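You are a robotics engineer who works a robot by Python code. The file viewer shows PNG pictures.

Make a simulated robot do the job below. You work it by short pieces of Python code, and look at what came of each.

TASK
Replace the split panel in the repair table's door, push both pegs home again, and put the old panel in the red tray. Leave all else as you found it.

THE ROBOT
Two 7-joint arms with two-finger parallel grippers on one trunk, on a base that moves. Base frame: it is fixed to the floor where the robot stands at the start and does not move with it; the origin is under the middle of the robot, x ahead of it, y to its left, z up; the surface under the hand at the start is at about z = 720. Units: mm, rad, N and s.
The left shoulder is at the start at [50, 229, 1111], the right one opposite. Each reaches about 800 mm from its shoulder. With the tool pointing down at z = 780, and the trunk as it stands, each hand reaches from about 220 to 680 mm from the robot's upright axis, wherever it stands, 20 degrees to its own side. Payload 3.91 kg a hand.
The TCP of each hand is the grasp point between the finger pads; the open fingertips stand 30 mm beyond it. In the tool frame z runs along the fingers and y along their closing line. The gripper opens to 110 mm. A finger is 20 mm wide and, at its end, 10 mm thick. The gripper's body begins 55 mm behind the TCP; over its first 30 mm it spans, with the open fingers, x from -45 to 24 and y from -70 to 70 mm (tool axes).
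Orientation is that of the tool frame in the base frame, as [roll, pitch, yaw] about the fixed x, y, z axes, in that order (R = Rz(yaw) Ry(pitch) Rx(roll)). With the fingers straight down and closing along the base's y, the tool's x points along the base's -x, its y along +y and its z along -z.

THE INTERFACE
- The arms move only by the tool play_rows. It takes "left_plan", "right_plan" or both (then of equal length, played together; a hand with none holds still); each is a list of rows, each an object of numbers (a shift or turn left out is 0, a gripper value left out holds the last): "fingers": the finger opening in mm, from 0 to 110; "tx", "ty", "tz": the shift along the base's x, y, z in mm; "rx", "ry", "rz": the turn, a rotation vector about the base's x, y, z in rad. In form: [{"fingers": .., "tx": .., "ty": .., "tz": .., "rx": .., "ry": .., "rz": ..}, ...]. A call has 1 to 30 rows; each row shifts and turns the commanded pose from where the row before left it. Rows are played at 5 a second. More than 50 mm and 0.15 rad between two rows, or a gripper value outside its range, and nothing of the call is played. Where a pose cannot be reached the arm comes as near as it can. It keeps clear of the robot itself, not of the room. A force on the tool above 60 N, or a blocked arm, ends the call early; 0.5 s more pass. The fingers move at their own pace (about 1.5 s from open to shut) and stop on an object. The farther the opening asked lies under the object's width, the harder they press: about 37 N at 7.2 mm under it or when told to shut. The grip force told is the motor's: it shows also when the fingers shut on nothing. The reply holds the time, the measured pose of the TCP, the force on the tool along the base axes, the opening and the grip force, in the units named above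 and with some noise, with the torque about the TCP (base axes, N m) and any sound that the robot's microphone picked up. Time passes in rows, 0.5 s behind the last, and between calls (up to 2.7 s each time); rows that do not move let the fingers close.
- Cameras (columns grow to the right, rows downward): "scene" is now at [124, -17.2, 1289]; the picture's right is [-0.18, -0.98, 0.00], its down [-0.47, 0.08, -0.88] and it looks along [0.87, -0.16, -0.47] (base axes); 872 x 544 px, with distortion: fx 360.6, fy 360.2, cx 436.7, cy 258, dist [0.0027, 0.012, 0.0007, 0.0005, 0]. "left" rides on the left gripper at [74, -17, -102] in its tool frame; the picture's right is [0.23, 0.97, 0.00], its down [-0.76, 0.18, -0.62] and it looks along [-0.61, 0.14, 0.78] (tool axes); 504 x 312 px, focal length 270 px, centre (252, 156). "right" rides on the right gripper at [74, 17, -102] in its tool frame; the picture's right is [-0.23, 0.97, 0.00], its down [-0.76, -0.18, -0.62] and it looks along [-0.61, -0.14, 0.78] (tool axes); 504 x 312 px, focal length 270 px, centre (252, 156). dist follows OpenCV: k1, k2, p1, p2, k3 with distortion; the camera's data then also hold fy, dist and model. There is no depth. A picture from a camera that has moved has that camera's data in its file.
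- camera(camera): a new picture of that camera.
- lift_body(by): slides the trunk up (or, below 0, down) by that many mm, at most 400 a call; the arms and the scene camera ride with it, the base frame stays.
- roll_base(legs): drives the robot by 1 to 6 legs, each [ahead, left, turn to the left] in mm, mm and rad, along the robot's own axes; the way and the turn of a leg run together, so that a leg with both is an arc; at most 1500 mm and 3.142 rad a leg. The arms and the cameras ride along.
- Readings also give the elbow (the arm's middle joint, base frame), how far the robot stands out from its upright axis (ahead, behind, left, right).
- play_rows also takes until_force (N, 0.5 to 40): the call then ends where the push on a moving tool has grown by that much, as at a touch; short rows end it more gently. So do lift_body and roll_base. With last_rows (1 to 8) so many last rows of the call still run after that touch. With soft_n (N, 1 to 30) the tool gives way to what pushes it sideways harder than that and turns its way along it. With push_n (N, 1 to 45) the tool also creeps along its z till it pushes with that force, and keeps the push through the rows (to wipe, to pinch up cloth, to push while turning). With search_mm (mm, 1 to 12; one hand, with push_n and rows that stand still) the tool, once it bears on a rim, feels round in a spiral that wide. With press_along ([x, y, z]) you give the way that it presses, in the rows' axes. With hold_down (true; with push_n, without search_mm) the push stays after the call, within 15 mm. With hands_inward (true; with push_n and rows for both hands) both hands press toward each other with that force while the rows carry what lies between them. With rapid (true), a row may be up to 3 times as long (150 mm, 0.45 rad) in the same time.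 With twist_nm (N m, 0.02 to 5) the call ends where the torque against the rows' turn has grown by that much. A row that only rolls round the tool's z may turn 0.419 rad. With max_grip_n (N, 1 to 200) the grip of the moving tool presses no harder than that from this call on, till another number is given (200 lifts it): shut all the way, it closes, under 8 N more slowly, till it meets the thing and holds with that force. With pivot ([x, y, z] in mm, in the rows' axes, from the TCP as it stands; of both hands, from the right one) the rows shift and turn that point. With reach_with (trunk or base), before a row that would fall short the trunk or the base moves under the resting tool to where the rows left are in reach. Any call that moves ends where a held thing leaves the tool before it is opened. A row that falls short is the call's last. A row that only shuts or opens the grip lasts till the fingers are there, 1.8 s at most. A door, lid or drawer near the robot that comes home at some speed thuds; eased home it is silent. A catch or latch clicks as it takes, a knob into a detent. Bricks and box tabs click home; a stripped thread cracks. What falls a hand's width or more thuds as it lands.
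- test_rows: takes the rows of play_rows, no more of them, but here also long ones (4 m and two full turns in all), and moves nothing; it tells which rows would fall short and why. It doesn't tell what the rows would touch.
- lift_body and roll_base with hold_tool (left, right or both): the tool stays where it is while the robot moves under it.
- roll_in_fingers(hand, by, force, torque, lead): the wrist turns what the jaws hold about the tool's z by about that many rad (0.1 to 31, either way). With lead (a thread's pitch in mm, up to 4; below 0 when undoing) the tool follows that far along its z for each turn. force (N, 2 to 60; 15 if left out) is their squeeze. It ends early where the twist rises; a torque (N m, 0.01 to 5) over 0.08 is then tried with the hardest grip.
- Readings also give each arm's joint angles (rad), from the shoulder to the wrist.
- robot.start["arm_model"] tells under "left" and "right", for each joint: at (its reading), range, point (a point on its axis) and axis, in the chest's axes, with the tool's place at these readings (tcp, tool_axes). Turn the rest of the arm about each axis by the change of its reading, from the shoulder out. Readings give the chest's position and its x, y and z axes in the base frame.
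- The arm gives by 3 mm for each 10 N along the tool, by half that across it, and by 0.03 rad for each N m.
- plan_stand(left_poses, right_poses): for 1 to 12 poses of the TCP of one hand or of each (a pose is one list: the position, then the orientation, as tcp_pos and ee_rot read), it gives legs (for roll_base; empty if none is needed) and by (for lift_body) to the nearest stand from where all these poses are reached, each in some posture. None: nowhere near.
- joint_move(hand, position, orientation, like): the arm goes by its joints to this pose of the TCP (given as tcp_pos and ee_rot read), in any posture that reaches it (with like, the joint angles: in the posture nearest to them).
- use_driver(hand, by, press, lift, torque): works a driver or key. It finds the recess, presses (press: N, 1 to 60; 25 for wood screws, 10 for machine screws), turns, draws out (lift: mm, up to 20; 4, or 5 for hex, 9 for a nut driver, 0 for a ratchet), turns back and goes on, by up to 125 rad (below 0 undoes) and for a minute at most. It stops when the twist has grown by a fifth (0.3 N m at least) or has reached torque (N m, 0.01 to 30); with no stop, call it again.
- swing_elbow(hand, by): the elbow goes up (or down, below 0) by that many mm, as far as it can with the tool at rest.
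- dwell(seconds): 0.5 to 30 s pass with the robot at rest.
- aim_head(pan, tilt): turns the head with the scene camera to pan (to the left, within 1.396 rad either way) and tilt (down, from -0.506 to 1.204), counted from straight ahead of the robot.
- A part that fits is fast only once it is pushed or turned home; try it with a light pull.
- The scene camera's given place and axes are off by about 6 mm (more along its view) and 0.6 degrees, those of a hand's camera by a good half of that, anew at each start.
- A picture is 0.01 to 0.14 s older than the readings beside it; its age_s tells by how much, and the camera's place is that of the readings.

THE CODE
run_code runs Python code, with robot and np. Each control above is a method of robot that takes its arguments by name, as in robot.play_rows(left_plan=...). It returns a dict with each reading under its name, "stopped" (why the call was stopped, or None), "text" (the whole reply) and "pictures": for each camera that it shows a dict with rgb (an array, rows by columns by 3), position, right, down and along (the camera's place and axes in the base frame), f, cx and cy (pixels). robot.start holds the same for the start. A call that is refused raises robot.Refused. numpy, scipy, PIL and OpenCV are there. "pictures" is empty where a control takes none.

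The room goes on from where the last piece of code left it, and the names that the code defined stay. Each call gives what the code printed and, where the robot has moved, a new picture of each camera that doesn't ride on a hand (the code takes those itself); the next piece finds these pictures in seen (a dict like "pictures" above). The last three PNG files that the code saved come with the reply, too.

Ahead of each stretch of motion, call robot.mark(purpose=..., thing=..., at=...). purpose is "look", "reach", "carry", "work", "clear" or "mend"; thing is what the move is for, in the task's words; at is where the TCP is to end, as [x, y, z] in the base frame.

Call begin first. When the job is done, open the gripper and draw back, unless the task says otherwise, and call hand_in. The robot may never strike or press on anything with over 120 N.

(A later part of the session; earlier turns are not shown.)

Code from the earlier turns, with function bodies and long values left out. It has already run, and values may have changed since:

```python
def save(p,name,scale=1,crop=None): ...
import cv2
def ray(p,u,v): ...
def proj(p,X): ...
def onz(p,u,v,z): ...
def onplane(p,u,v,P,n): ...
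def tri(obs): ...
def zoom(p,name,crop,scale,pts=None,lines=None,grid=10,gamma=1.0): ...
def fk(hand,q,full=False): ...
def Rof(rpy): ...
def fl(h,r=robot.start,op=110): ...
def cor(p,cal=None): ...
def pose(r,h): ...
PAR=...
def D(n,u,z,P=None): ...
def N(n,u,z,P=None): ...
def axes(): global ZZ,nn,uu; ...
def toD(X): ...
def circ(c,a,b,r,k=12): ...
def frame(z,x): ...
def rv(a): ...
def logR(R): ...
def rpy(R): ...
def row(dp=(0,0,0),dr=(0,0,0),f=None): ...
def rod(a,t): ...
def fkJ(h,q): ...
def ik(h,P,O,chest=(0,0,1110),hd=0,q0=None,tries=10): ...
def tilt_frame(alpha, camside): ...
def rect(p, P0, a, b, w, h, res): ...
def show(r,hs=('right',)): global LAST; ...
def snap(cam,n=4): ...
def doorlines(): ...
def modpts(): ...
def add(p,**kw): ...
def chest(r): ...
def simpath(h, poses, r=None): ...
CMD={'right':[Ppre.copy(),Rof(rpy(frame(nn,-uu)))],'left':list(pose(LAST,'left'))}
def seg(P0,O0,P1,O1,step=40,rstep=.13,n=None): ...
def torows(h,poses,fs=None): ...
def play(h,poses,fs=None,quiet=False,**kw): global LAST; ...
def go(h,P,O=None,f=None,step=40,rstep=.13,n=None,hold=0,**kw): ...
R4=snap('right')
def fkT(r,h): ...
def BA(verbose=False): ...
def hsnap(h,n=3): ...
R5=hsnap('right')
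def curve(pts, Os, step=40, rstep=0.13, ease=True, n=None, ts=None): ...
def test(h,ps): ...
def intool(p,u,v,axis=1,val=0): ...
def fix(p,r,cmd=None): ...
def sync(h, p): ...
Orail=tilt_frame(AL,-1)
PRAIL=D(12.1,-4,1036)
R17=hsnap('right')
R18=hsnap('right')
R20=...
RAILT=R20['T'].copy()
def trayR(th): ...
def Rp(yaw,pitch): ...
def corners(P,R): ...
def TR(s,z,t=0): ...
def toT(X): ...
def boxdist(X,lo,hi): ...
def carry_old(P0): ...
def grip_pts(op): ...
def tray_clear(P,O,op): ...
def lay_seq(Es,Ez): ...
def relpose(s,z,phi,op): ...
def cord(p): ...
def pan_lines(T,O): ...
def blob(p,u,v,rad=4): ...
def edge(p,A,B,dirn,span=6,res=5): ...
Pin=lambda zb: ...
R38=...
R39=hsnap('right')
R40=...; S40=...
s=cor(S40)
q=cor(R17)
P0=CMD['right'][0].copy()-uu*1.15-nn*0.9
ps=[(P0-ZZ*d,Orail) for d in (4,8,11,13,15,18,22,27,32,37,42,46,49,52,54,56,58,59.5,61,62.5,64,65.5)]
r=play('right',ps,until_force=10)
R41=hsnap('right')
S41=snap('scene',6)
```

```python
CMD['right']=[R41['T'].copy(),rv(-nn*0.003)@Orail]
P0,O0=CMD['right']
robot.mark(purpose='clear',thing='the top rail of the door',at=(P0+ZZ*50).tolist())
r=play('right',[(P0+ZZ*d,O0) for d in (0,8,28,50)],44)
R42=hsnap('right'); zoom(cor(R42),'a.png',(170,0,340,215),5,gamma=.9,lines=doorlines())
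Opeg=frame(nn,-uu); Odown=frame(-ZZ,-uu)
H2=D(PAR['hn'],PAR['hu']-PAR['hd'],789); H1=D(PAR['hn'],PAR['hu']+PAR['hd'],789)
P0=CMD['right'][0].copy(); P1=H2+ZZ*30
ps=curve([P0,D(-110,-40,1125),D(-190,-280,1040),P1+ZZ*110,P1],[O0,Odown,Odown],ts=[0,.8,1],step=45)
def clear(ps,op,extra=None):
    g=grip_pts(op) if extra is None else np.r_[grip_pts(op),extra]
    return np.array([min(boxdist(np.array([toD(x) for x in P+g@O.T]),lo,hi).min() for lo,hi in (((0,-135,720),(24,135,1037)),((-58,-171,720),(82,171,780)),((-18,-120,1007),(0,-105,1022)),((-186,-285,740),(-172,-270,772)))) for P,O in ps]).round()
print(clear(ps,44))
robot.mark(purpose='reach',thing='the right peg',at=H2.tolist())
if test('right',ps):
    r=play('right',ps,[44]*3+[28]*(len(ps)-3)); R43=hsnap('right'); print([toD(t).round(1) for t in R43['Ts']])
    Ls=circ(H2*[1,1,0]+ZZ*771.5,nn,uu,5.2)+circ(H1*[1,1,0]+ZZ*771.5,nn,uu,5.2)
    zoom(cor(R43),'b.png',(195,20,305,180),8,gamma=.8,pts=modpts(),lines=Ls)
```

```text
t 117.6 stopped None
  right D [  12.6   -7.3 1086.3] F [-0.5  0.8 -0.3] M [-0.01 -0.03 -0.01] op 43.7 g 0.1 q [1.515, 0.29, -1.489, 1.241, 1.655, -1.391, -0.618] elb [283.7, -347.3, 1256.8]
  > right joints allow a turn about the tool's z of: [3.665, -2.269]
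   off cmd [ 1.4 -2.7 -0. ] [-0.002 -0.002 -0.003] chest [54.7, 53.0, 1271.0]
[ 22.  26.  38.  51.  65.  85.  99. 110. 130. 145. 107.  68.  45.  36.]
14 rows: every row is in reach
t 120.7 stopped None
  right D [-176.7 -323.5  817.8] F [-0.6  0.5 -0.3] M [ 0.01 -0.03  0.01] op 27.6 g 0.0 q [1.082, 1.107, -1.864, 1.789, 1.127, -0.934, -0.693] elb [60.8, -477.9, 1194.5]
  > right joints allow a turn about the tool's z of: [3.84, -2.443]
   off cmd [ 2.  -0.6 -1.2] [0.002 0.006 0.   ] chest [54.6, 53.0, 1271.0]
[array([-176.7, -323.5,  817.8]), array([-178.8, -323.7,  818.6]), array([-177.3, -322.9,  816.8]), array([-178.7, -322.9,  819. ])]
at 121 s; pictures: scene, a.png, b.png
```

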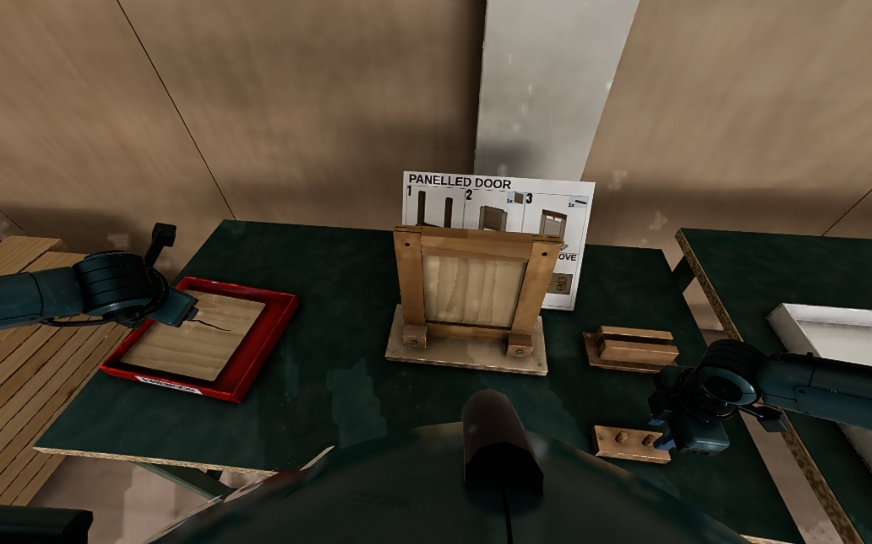

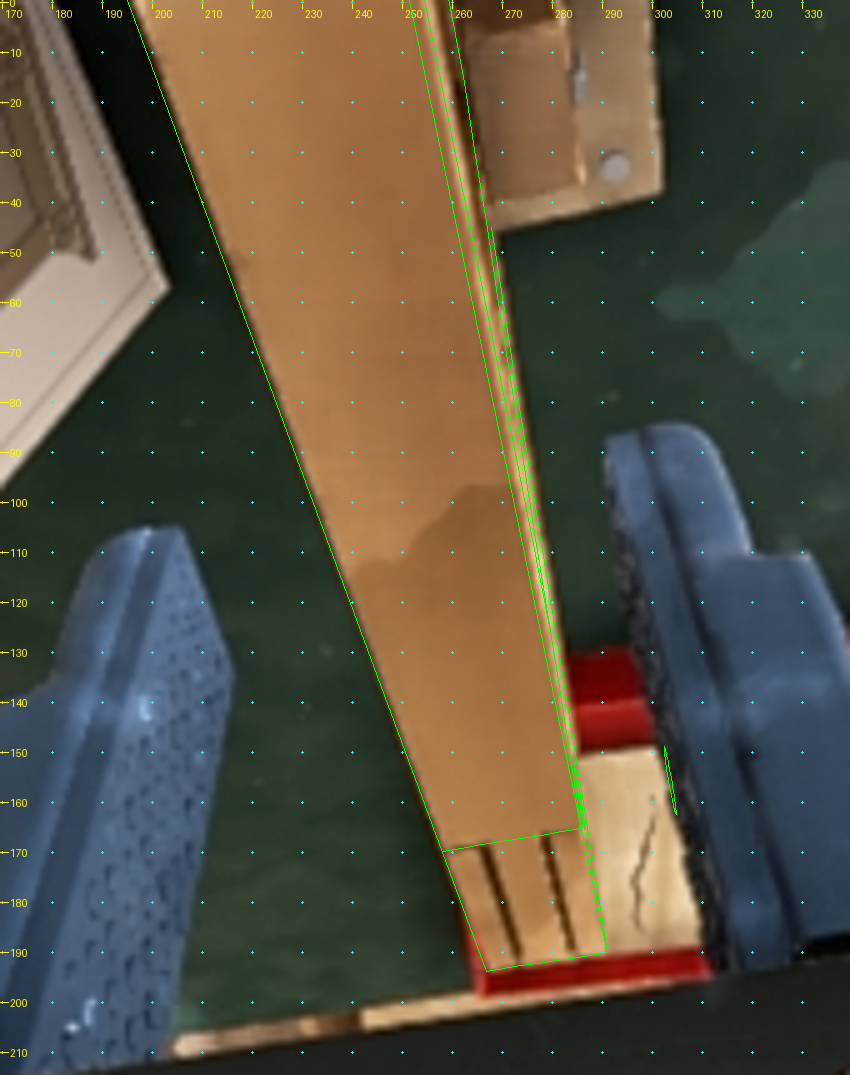

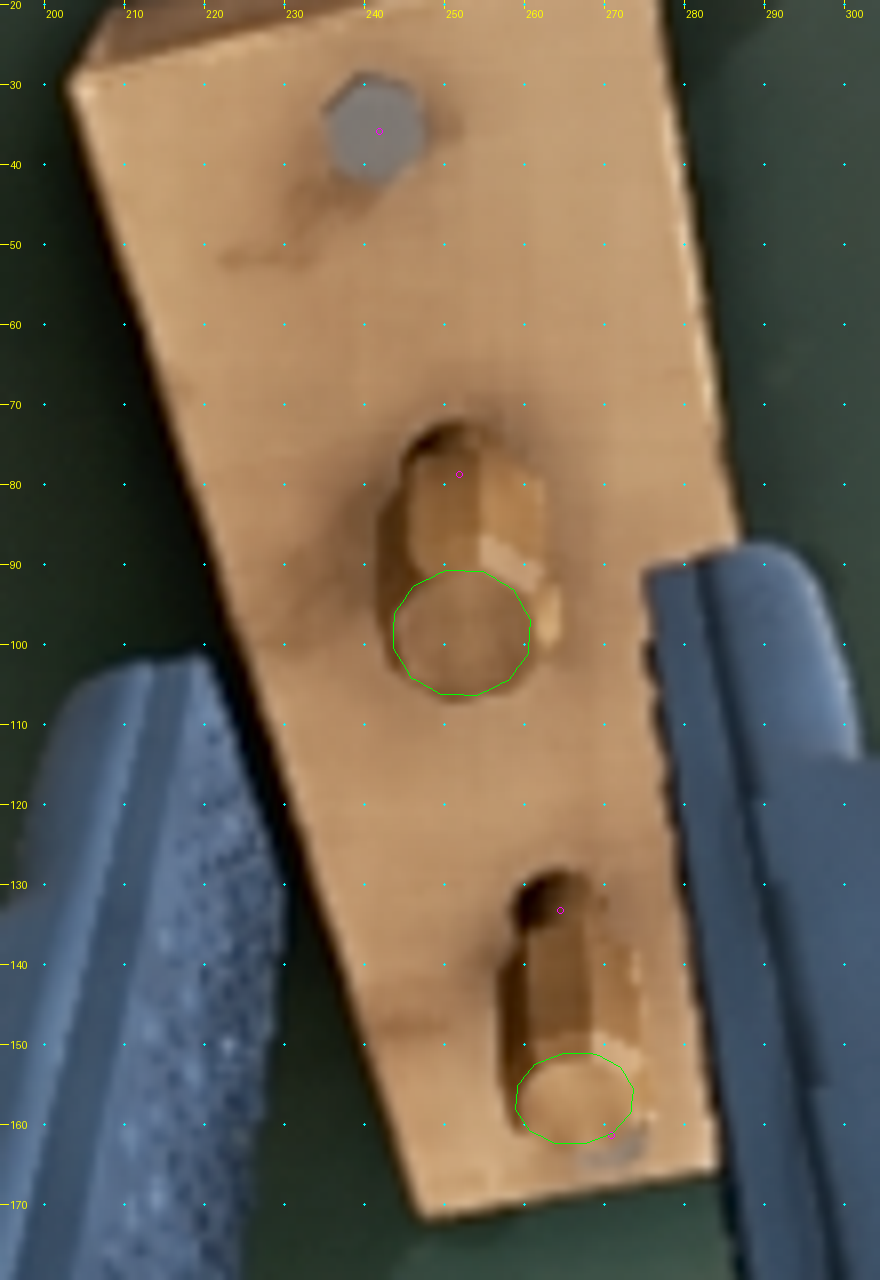

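```python
CMD['right']=[R43['T'].copy(),rv(logR(R43['O']@Odown.T)*.6)@Odown]
ps=seg(*CMD['right'],H2-nn*.3,Odown,n=3)
r=play('right',ps+[ps[-1]]*2,[26,24,24,0,0]); R44=hsnap('right'); print([toD(t).round(1) for t in R44['Ts']])
zoom(cor(R44),'a.png',(205,40,305,150),7,gamma=.8,pts=modpts())
pegpts=np.array([[0,0,z] for z in (40,50,60,66)])
if 10.5<r['right_opening']<13.5:
    P0=CMD['right'][0].copy(); P1=D(-80,-PAR['pgu'],PAR['pgz'])
    ps=[(P0+ZZ*d,Odown) for d in (4,14,30)]+curve([P0+ZZ*30,P0+ZZ*160,P1-nn*70,P1],[Odown,Opeg,Opeg],ts=[0,.9,1],rstep=.14)
    print(clear(ps,12,pegpts))
    robot.mark(purpose='carry',thing='the right peg',at=P1.tolist())
    if test('right',ps):
        r=play('right',ps); R45=hsnap('right'); S45=snap('scene',6); print([toD(t).round(1) for t in R45['Ts']])
        zoom(cor(R45),'b.png',(205,40,305,150),9,gamma=.7,pts=modpts())
        zoom(cor(S45),'c.png',(510,225,590,305),11,gamma=.7)
```

```text
t 122.4 stopped None
  right D [-178.9 -322.3  789. ] F [-0.3  0.2 -0.3] M [-0.    0.03  0.03] op 11.9 g 36.7 q [1.025, 1.056, -1.873, 1.717, 1.086, -0.878, -0.672] elb [67.0, -474.7, 1178.6]
  > left_mean force: [-0.38, -0.1, 0.23]
  > right_mean force: [-0.69, -0.18, -0.16]
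  > right joints allow a turn about the tool's z of: [3.84, -2.443]
   off cmd [0.1 0.5 0. ] [-0.007 -0.004  0.001] chest [54.6, 53.1, 1271.0]
[array([-178.9, -322.3,  789. ]), array([-179.3, -322.8,  790.6]), array([-179.4, -322. ,  788.5]), array([-179. , -322.9,  789. ])]
[ 28.  28.  33.  37.  36.  49.  73. 102. 131. 143. 118.  93.  70.  43.  23.   9.   0.]
17 rows: every row is in reach
t 126.2 stopped None
  right D [ -79.8 -111.5 1015.1] F [0.4 0.7 0.7] M [ 0.   -0.01  0.03] op 11.9 g 36.9 q [0.897, 0.654, -1.81, 2.053, -0.803, -1.592, 0.271] elb [152.7, -409.7, 1108.1]
  > right joints allow a turn about the tool's z of: [3.316, -3.84]
   off cmd [0.2 1.  0.2] [ 0.005 -0.003  0.001] chest [54.7, 53.1, 1271.1]
[array([ -79.8, -111.5, 1015.1]), array([ -80.5, -110.2, 1016.7]), array([ -81.2, -110. , 1014.9]), array([ -80. , -112.5, 1014.9])]
at 126 s; pictures: scene, a.png, b.png, c.png
```

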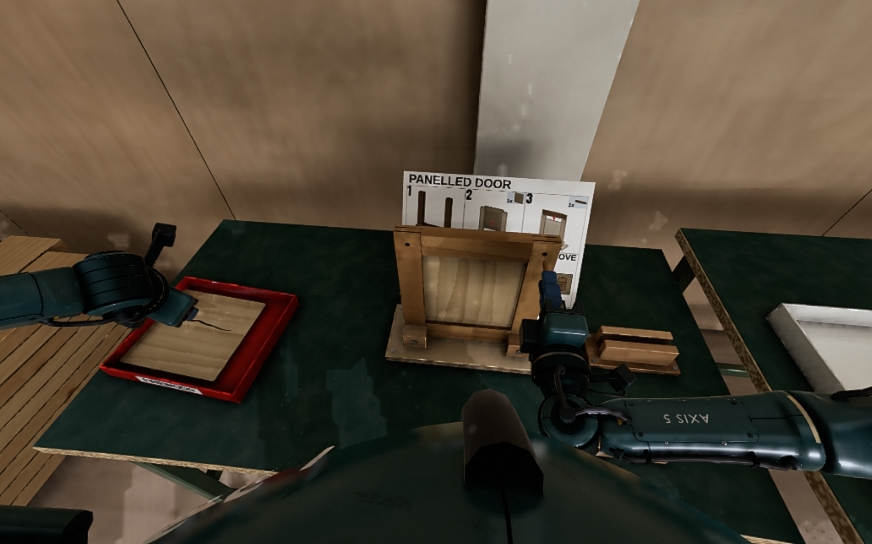

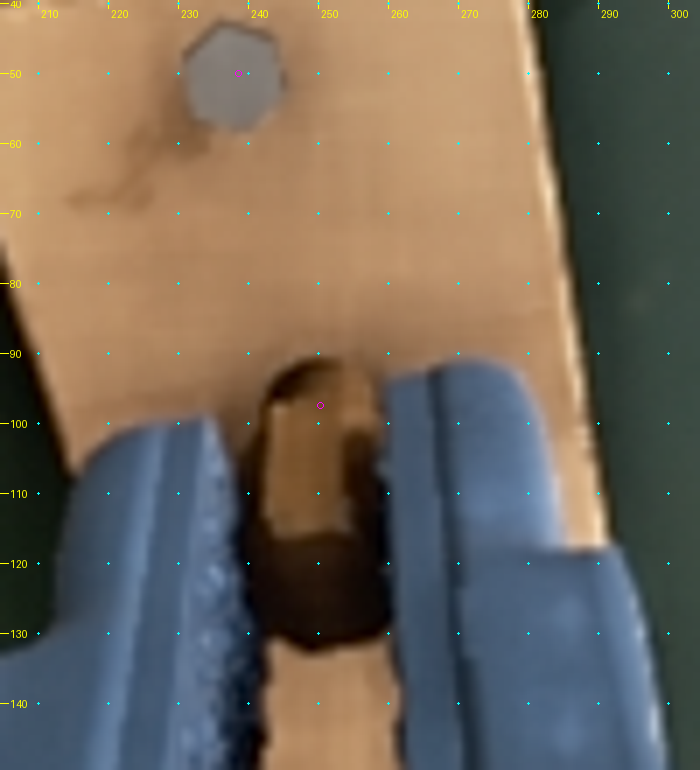

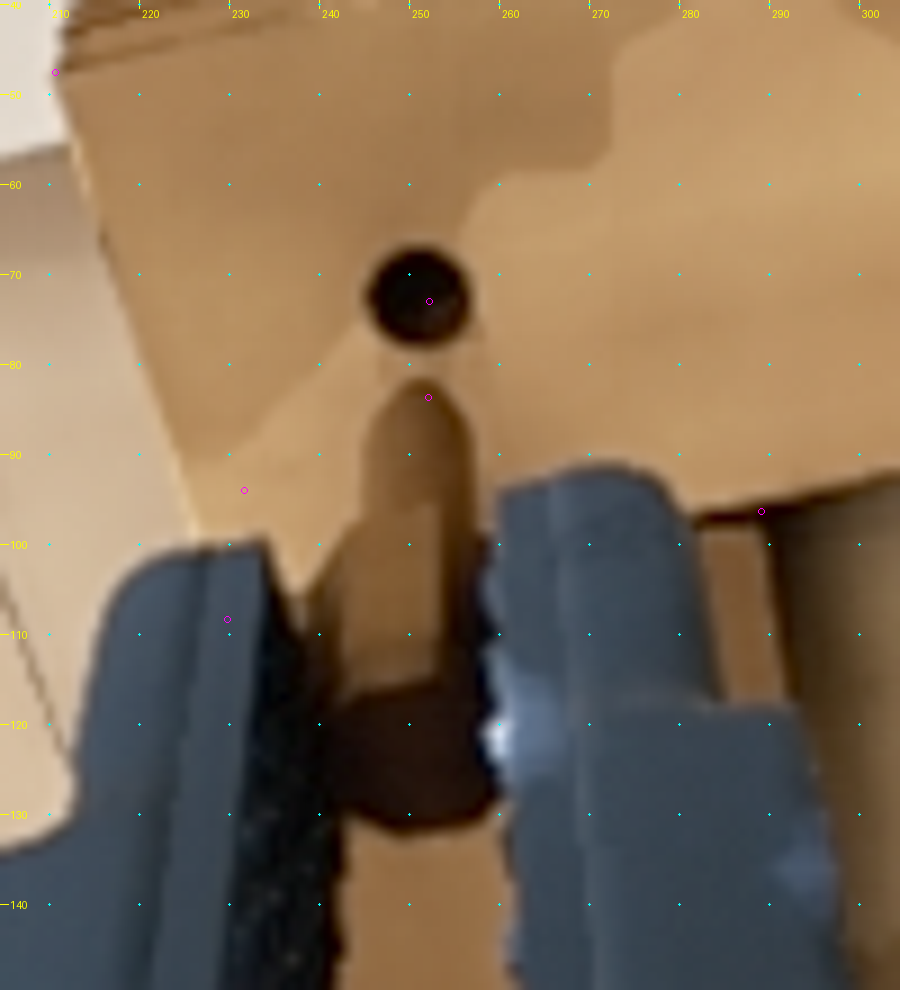

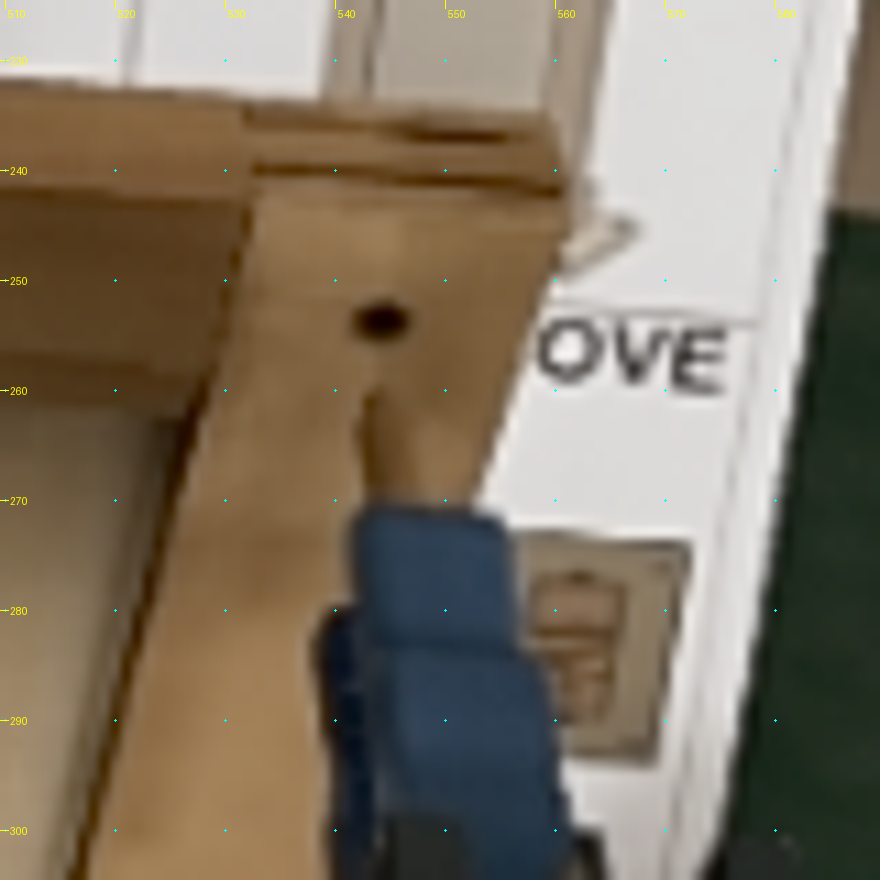

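```python
X=onplane(cor(R45),*blob(R45,251.1,72.5,7),D(0,0,0),nn); print(R45['O'].T@(X-R45['T']))
tip=R45['T']+R45['O']@np.array([0.4,0,65]); d=X-tip; d-=nn*(d@nn); print(np.array([nn,uu,ZZ])@d)
s=cor(S45); print(toD(onz(s,544,261,1015.5)),toD(onplane(s,*blob(S45,544.2,253.7),D(0,0,0),nn)))
robot.mark(purpose='work',thing='the right peg',at=D(-34.5,-112.5,1015).tolist())
CMD['right']=[R45['T'].copy(),rv(logR(R45['O']@Opeg.T)*.6)@Opeg]
P0=R45['T']+d; n0=toD(P0)[0]
ps=[(P0+nn*(n-n0),Opeg) for n in (-76,-71,-67,-63,-59,-55,-51,-47,-44,-41,-38.5,-36.5,-35,-33.5,-32,-30.5,-29,-27.5)]
r=play('right',ps,until_force=15); R46=hsnap('right'); S46=snap('scene',6); print([toD(t).round(1) for t in R46['Ts']])
zoom(cor(R46),'a.png',(190,50,305,155),9,gamma=.7,lines=doorlines())
zoom(cor(R5),'b.png',(190,50,305,155),9,gamma=.7,lines=doorlines())
```

```text
[ 2.263  0.523 80.107]
[ 0.    -1.835 -0.495]
[ -17.212 -111.358 1015.5  ] [  -0.    -113.807 1014.594]
t 130.0 stopped None
  right D [ -34.3 -112.9 1015.3] F [-13.1   0.7   2.2] M [-0.01 -0.1  -0.01] op 11.9 g 36.8 q [0.953, 0.634, -1.772, 1.929, -0.728, -1.48, 0.309] elb [164.8, -406.7, 1116.3]
  > right joints allow a turn about the tool's z of: [3.491, -3.84]
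   off cmd [-6.8 -0.2 -0.1] [-0.002 -0.001  0.   ] chest [52.6, 52.8, 1272.3]
[array([ -34.3, -112.9, 1015.3]), array([ -35. , -113.1, 1015.6]), array([ -35.3, -113. , 1015.2]), array([ -27.5, -112.7, 1015.4])]
at 130 s; pictures: scene, a.png, b.png
```

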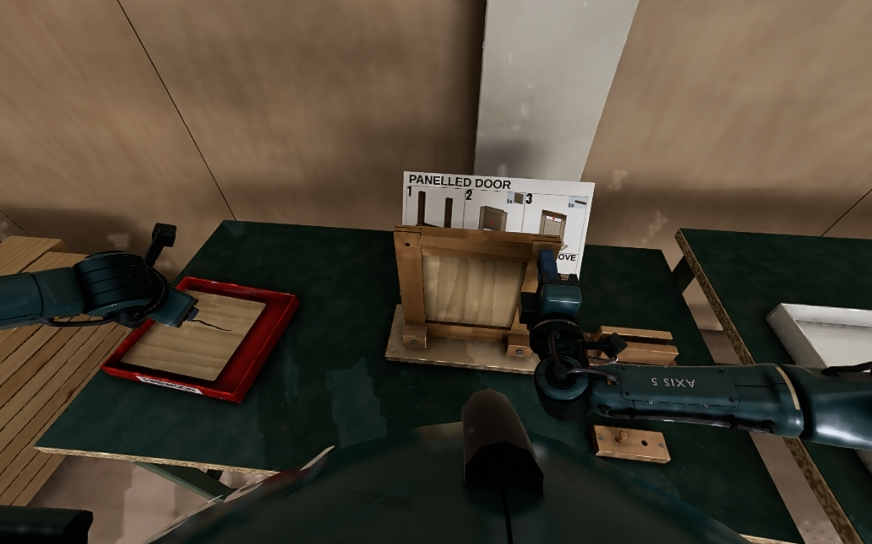

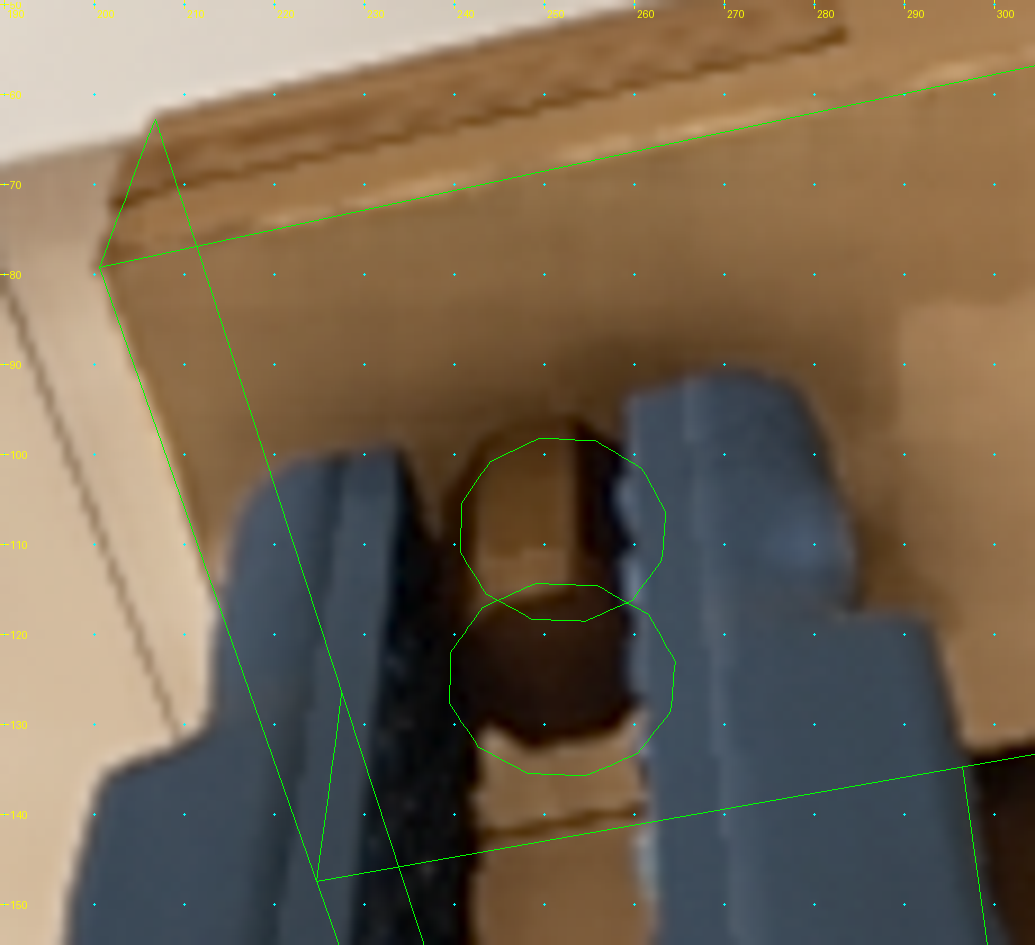

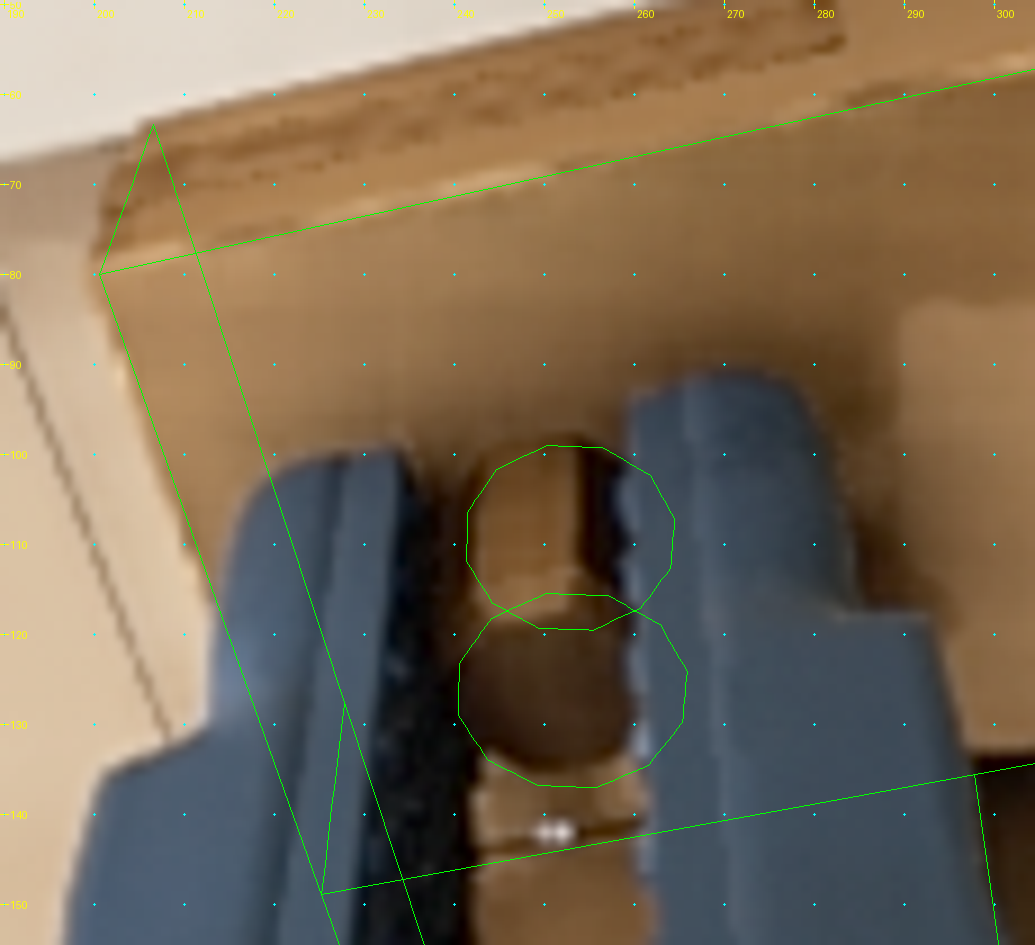

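```python
P0=CMD['right'][0].copy()
r=play('right',[(P0+nn*d,Opeg) for d in (2,4,4,4)]); R47=hsnap('right')
r=play('right',[(P0+nn*d,Opeg) for d in (0,-4,-7,-8.2,-9,-9,-9,-9)]); R48=hsnap('right')
print([toD(t).round(1) for t in R47['Ts']],[toD(t).round(1) for t in R48['Ts']], np.array(r['right_mean force'])@nn)
zoom(cor(R47),'a.png',(190,50,305,155),9,gamma=.7)
zoom(cor(R48),'b.png',(190,50,305,155),9,gamma=.7)
```

```text
t 130.9 stopped None
  right D [ -33.6 -114.4 1016.4] F [-20.4  -1.2   1.2] M [ 0.   -0.06 -0.08] op 11.9 g 36.7 q [0.955, 0.634, -1.768, 1.923, -0.721, -1.471, 0.309] elb [163.9, -406.4, 1118.0]
  > left_mean force: [0.18, -0.01, -0.58]
  > right_mean force: [-19.22, 6.28, 1.34]
  > right joints allow a turn about the tool's z of: [3.491, -3.84]
   off cmd [-10.1  -1.7   1. ] [-0.001  0.001  0.   ] chest [51.6, 52.8, 1271.5]
t 132.6 stopped None
  right D [ -37.2 -111.7 1015.9] F [1.1 2.5 0.3] M [-0.03  0.02  0.08] op 11.9 g 36.8 q [0.944, 0.639, -1.766, 1.943, -0.731, -1.485, 0.3] elb [159.2, -412.1, 1114.2]
  > left_mean force: [0.23, -0.08, -0.06]
  > right_mean force: [1.91, 1.01, -0.49]
  > right joints allow a turn about the tool's z of: [3.491, -3.84]
   off cmd [-0.7  1.   0.5] [-0.001  0.001  0.   ] chest [54.8, 52.1, 1273.6]
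[array([ -33.6, -114.4, 1016.4]), array([ -33.2, -112.6, 1015.6]), array([ -33.4, -113.6, 1014.4]), array([ -23.5, -112.7, 1015.4])] [array([ -37.2, -111.7, 1015.9]), array([ -37. , -112.1, 1016. ]), array([ -37.2, -113.1, 1016.2]), array([ -36.5, -112.7, 1015.4])] 1.4278134272726075
at 133 s; pictures: scene, a.png, b.png
```

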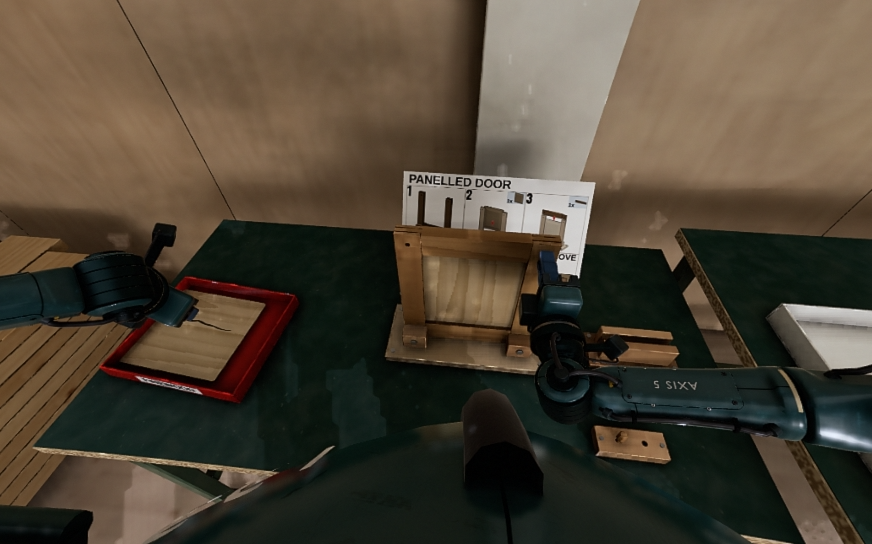

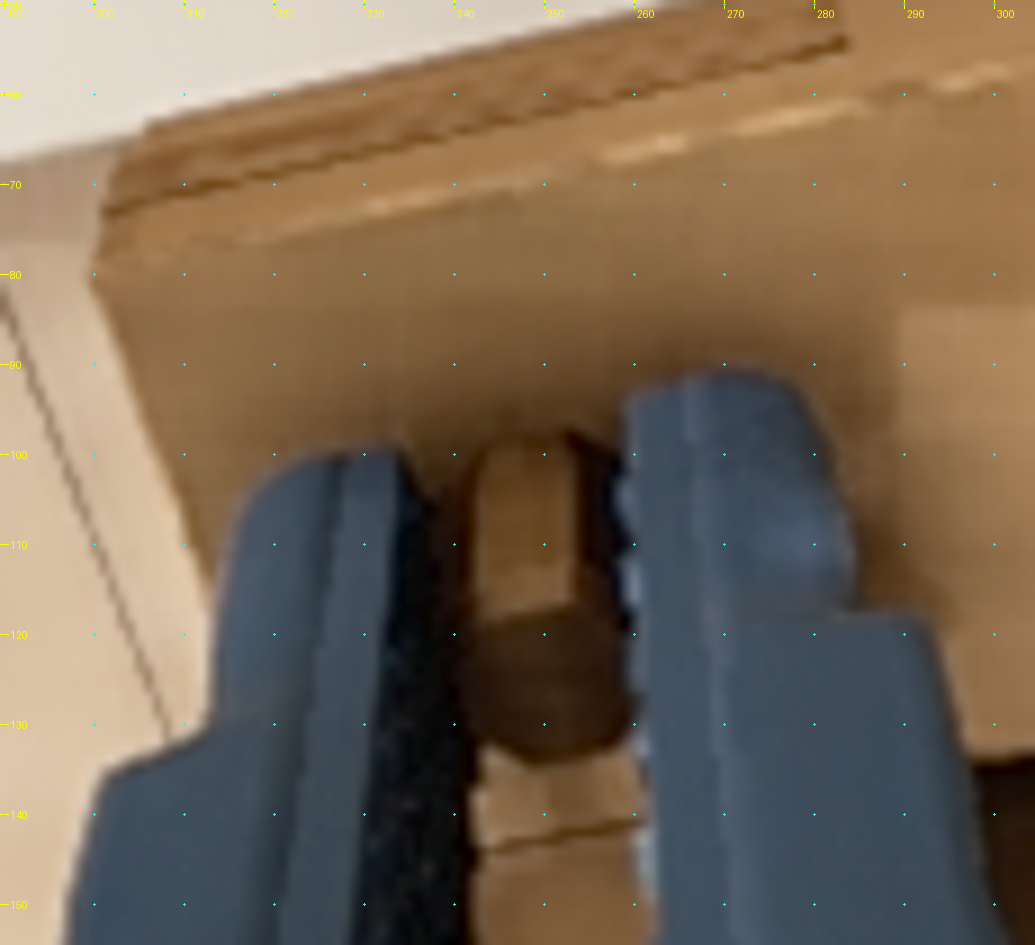

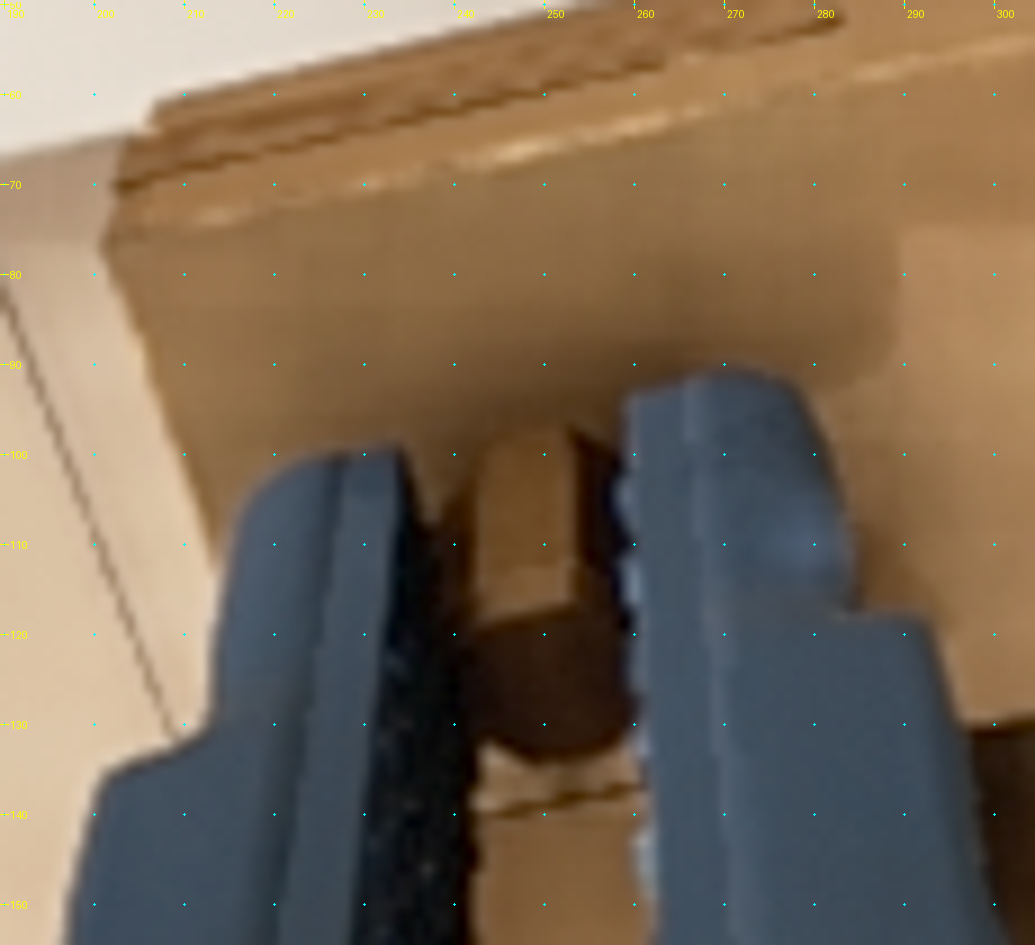

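```python
Pq=lambda n: D(n,-112.5,1015.5)
robot.mark(purpose='work',thing='the right peg',at=Pq(-33.4).tolist())
r=play('right',[(Pq(n),Opeg) for n in (-41,-48,-57,-65,-67,-63,-56,-49,-43,-38,-34.5,-31.5,-29,-27,-26,-26,-26)]); R49=hsnap('right')
print([toD(t).round(1) for t in R49['Ts']], np.array(r['right_mean force'])@nn)
r=play('right',[(Pq(n),Opeg) for n in (-28.5,-30.5,-31.3,-31.3,-31.3)]); R50=hsnap('right')
print([toD(t).round(1) for t in R50['Ts']], np.array([nn,uu,ZZ])@np.array(r['right_mean force']))
def prof(p,u0=246,u1=256,v0=122,v1=150):
    a=p['rgb'].astype(float).mean(2)[v0:v1,u0:u1].mean(1); return a.round().astype(int).tolist()
for k,p in (('R5',R5),('R47',R47),('R48',R48),('R49',R49),('R50',R50)): print(k,prof(p))
zoom(cor(R50),'a.png',(190,50,305,155),9,gamma=.7)
```

```text
t 136.1 stopped None
  right D [ -33.2 -112.2 1015.5] F [-14.2  -1.    0.6] M [ 0.01 -0.07 -0.01] op 11.9 g 37.1 q [0.949, 0.634, -1.759, 1.927, -0.721, -1.473, 0.3] elb [163.3, -407.8, 1117.3]
  > left_mean force: [-0.29, 0.11, 0.16]
  > right_mean force: [-13.03, 3.97, -0.01]
  > right joints allow a turn about the tool's z of: [3.491, -3.84]
   off cmd [-7.2  0.3  0. ] [-0.003  0.002 -0.002] chest [51.5, 53.6, 1272.3]
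[array([ -33.2, -112.2, 1015.5]), array([ -34.2, -112.1, 1015.6]), array([ -34.6, -112.7, 1015.9]), array([ -26. , -112.5, 1015.5])] -13.59108971539259
t 137.2 stopped None
  right D [ -33.2 -112.1 1015.5] F [-1.8 -0.   0. ] M [0.02 0.02 0.01] op 11.9 g 37.0 q [0.946, 0.635, -1.758, 1.932, -0.724, -1.477, 0.298] elb [164.4, -409.6, 1114.5]
  > left_mean force: [0.06, 0.04, -0.57]
  > right_mean force: [-2.43, 1.07, -0.33]
  > right joints allow a turn about the tool's z of: [3.491, -3.84]
   off cmd [-1.9  0.4  0. ] [-0.003  0.002 -0.002] chest [54.3, 52.5, 1271.2]
[array([ -33.2, -112.1, 1015.5]), array([ -34.2, -112. , 1015.6]), array([ -33.4, -112.6, 1014.5]), array([ -31.3, -112.5, 1015.5])] [-2.652  0.139 -0.33 ]
R5 [24, 23, 22, 22, 21, 20, 21, 20, 18, 17, 16, 14, 15, 27, 42, 44, 45, 46, 46, 67, 93, 53, 41, 53, 53, 50, 51, 51]
R47 [16, 15, 14, 13, 15, 16, 15, 13, 13, 14, 13, 14, 27, 49, 55, 57, 58, 59, 62, 63, 52, 43, 54, 58, 58, 55, 56, 57]
R48 [12, 11, 11, 11, 11, 10, 10, 11, 10, 10, 9, 10, 26, 50, 54, 53, 46, 37, 48, 55, 57, 57, 58, 58, 60, 60, 60, 61]
R49 [15, 14, 13, 12, 13, 14, 13, 12, 12, 13, 12, 13, 28, 49, 56, 59, 59, 61, 64, 65, 54, 45, 56, 60, 60, 57, 58, 59]
R50 [12, 10, 9, 9, 9, 9, 9, 8, 8, 9, 8, 10, 24, 45, 50, 52, 54, 55, 56, 70, 89, 57, 50, 56, 55, 52, 53, 54]
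at 137 s; pictures: scene, a.png
```

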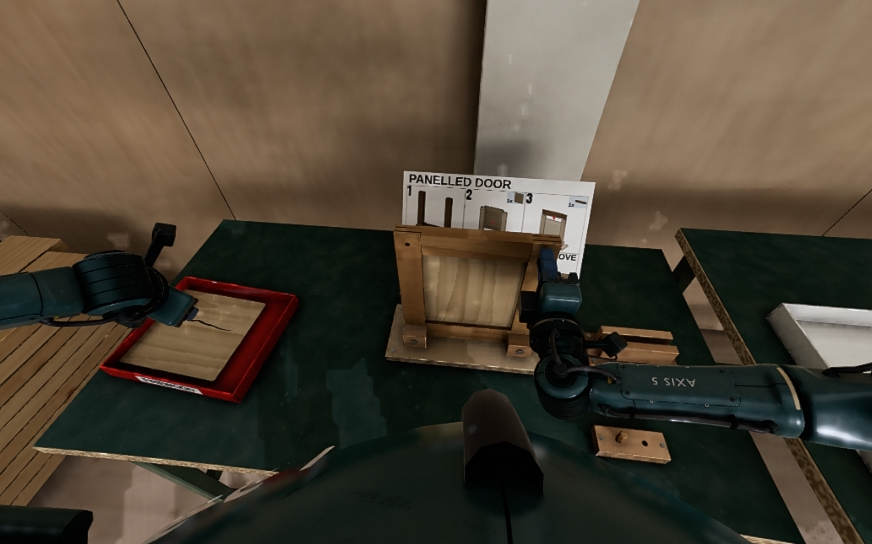

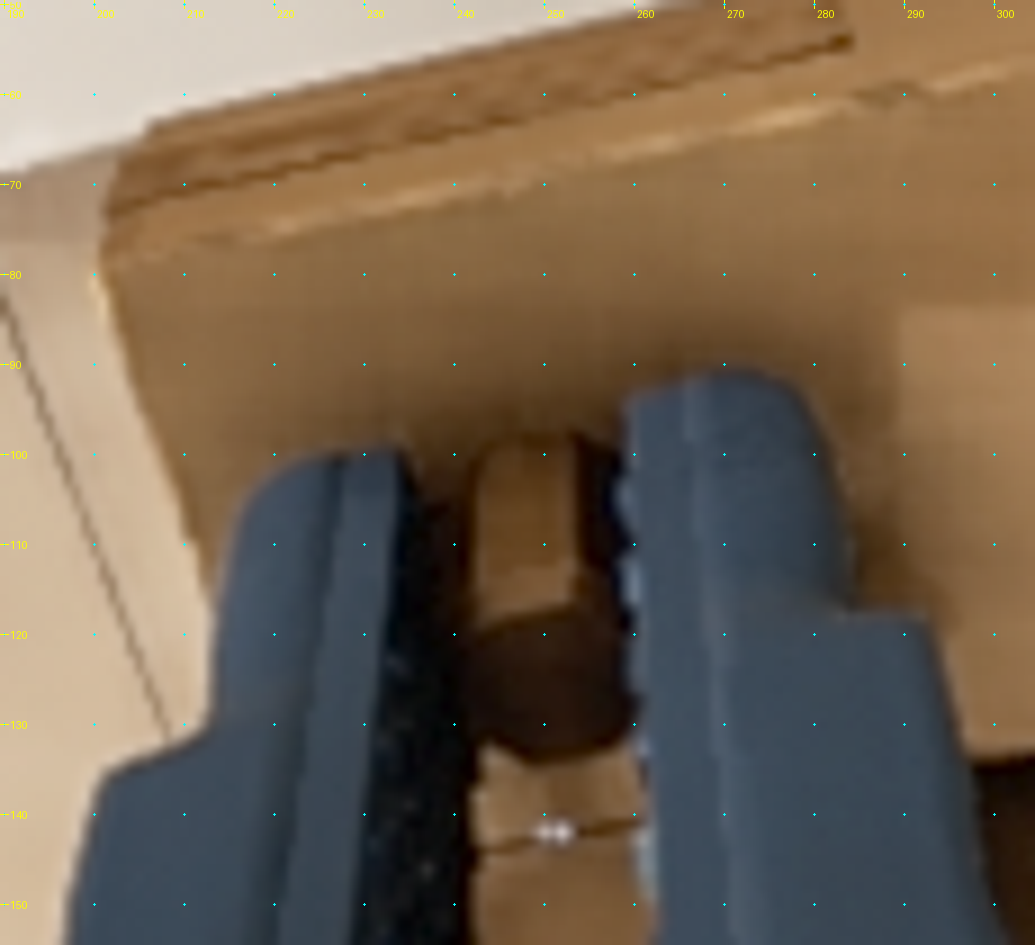

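```python
r=play('right',[(Pq(n),Opeg) for n in (-32.4,-33.1,-33.6,-33.6,-33.6,-33.6)]); R51=hsnap('right')
print([toD(t).round(1) for t in R51['Ts']], np.array([nn,uu,ZZ])@np.array(r['right_mean force']))
def shift(p,q,box):
    a=cv2.cvtColor(p['rgb'],cv2.COLOR_RGB2GRAY).astype(np.float32); b=cv2.cvtColor(q['rgb'],cv2.COLOR_RGB2GRAY).astype(np.float32)
    W=np.array([[1,0,box[0]],[0,1,box[1]]],np.float32)
    cc,W=cv2.findTransformECC(a[box[1]:box[3],box[0]:box[2]],b,W,cv2.MOTION_TRANSLATION,(3,100,1e-5),None,3); return (W[:,2]-box[:2]).round(2)
for k,p in (('R5',R5),('R47',R47),('R48',R48),('R49',R49),('R51',R51)): print(k,'door',shift(R50,p,(305,115,360,150)))
print(prof(R51))
```

```text
t 138.5 stopped None
  right D [ -34.2 -112.5 1016.4] F [ 0.4  0.6 -0.3] M [ 0.01 -0.01  0.01] op 11.9 g 37.6 q [0.944, 0.637, -1.758, 1.936, -0.726, -1.478, 0.297] elb [163.0, -411.9, 1116.0]
  > left_mean force: [0.07, -0.23, -0.19]
  > right_mean force: [0.42, 0.36, -1.03]
  > right joints allow a turn about the tool's z of: [3.491, -3.84]
   off cmd [-0.6 -0.   0.9] [-0.003  0.002 -0.002] chest [54.7, 52.4, 1271.3]
[array([ -34.2, -112.5, 1016.4]), array([ -33.8, -111. , 1015.9]), array([ -34.4, -112.7, 1014.4]), array([ -33.6, -112.5, 1015.5])] [ 0.265  0.486 -1.03 ]
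R5 door [-0.33 -0.48]
R47 door [0.04 0.05]
R48 door [-0.68 -3.65]
R49 door [0.13 0.03]
R51 door [-0.31 -1.08]
[10, 9, 8, 7, 8, 8, 7, 7, 7, 8, 7, 9, 24, 45, 51, 52, 51, 53, 55, 44, 57, 58, 52, 49, 49, 50, 52, 53]
at 139 s; pictures: scene
```

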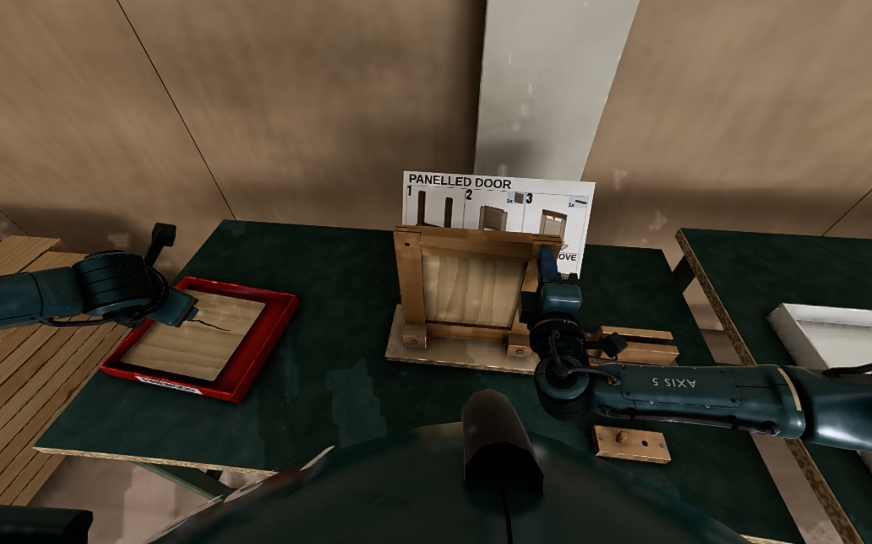

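```python
r=play('right',[(Pq(n),Opeg) for n in (-31.8,-30.6,-30.6)]); R52=hsnap('right'); print(shift(R50,R52,(305,115,360,150)))
robot.mark(purpose='clear',thing='the right peg',at=Pq(-56).tolist())
r=play('right',[(Pq(n),Opeg) for n in (-30.6,-40,-54)],28); R53=hsnap('right'); print([toD(t).round(1) for t in R53['Ts']])
zoom(cor(R53),'a.png',(190,35,305,140),9,gamma=.8,lines=doorlines())
zoom(cor(R4),'b.png',(190,35,305,140),9,gamma=.8,lines=doorlines())
P0=CMD['right'][0].copy(); P1=H1+ZZ*30
ps=curve([P0,P0-nn*100-uu*10,P1+ZZ*110,P1],[Opeg,Opeg,Odown,Odown],ts=[0,.05,.9,1],rstep=.14)
robot.mark(purpose='reach',thing='the left peg',at=H1.tolist())
print(clear(ps,28))
if test('right',ps):
    r=play('right',ps); R54=hsnap('right'); print([toD(t).round(1) for t in R54['Ts']])
    zoom(cor(R54),'c.png',(195,0,305,140),7,gamma=.8,pts=modpts(),lines=circ(H1*[1,1,0]+ZZ*771.5,nn,uu,5.2))
```

```text
t 139.2 stopped None
  right D [ -33.4 -113.4 1014.7] F [-5.4  1.  -0.4] M [ 0.01 -0.04  0.03] op 11.9 g 36.4 q [0.946, 0.637, -1.756, 1.932, -0.726, -1.471, 0.298] elb [163.0, -411.9, 1116.0]
  > right joints allow a turn about the tool's z of: [3.491, -3.84]
   off cmd [-2.8 -0.9 -0.8] [-0.002  0.001 -0.001] chest [54.1, 52.7, 1271.3]
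[0.09 0.11]
t 140.9 stopped None
  right D [ -55.8 -112.4 1015.1] F [-0.1  0.6  0.4] M [ 0.03  0.01 -0.02] op 27.7 g 0.1 q [0.913, 0.651, -1.768, 1.991, -0.763, -1.524, 0.276] elb [154.7, -413.0, 1109.6]
  > right joints allow a turn about the tool's z of: [3.491, -3.84]
   off cmd [-1.8  0.1 -0.4] [-0.002  0.001 -0.003] chest [54.6, 52.4, 1271.3]
[array([ -55.8, -112.4, 1015.1]), array([ -56.2, -112. , 1015.2]), array([ -55.1, -113.3, 1014.4]), array([ -54. , -112.5, 1015.5])]
[ 20.  32.  46.  61.  76.  95. 116. 128. 129. 110.  90.  72.  53.  31.  18.]
15 rows: every row is in reach
t 144.4 stopped None
  right D [-180.9 -278.5  818.8] F [-0.1 -0.4 -0.2] M [0.   0.02 0.01] op 27.7 g 0.1 q [0.995, 1.028, -1.758, 1.841, 1.037, -1.033, -0.569] elb [72.8, -470.6, 1171.9]
  > right joints allow a turn about the tool's z of: [3.665, -2.618]
   off cmd [-2.2 -0.9 -0.2] [-0.004 -0.     0.005] chest [54.5, 52.4, 1271.2]
[array([-180.9, -278.5,  818.8]), array([-181.8, -277.2,  818.9]), array([-180.8, -277.5,  817.9]), array([-178.7, -277.5,  819. ])]
at 144 s; pictures: scene, a.png, b.png, c.png
```

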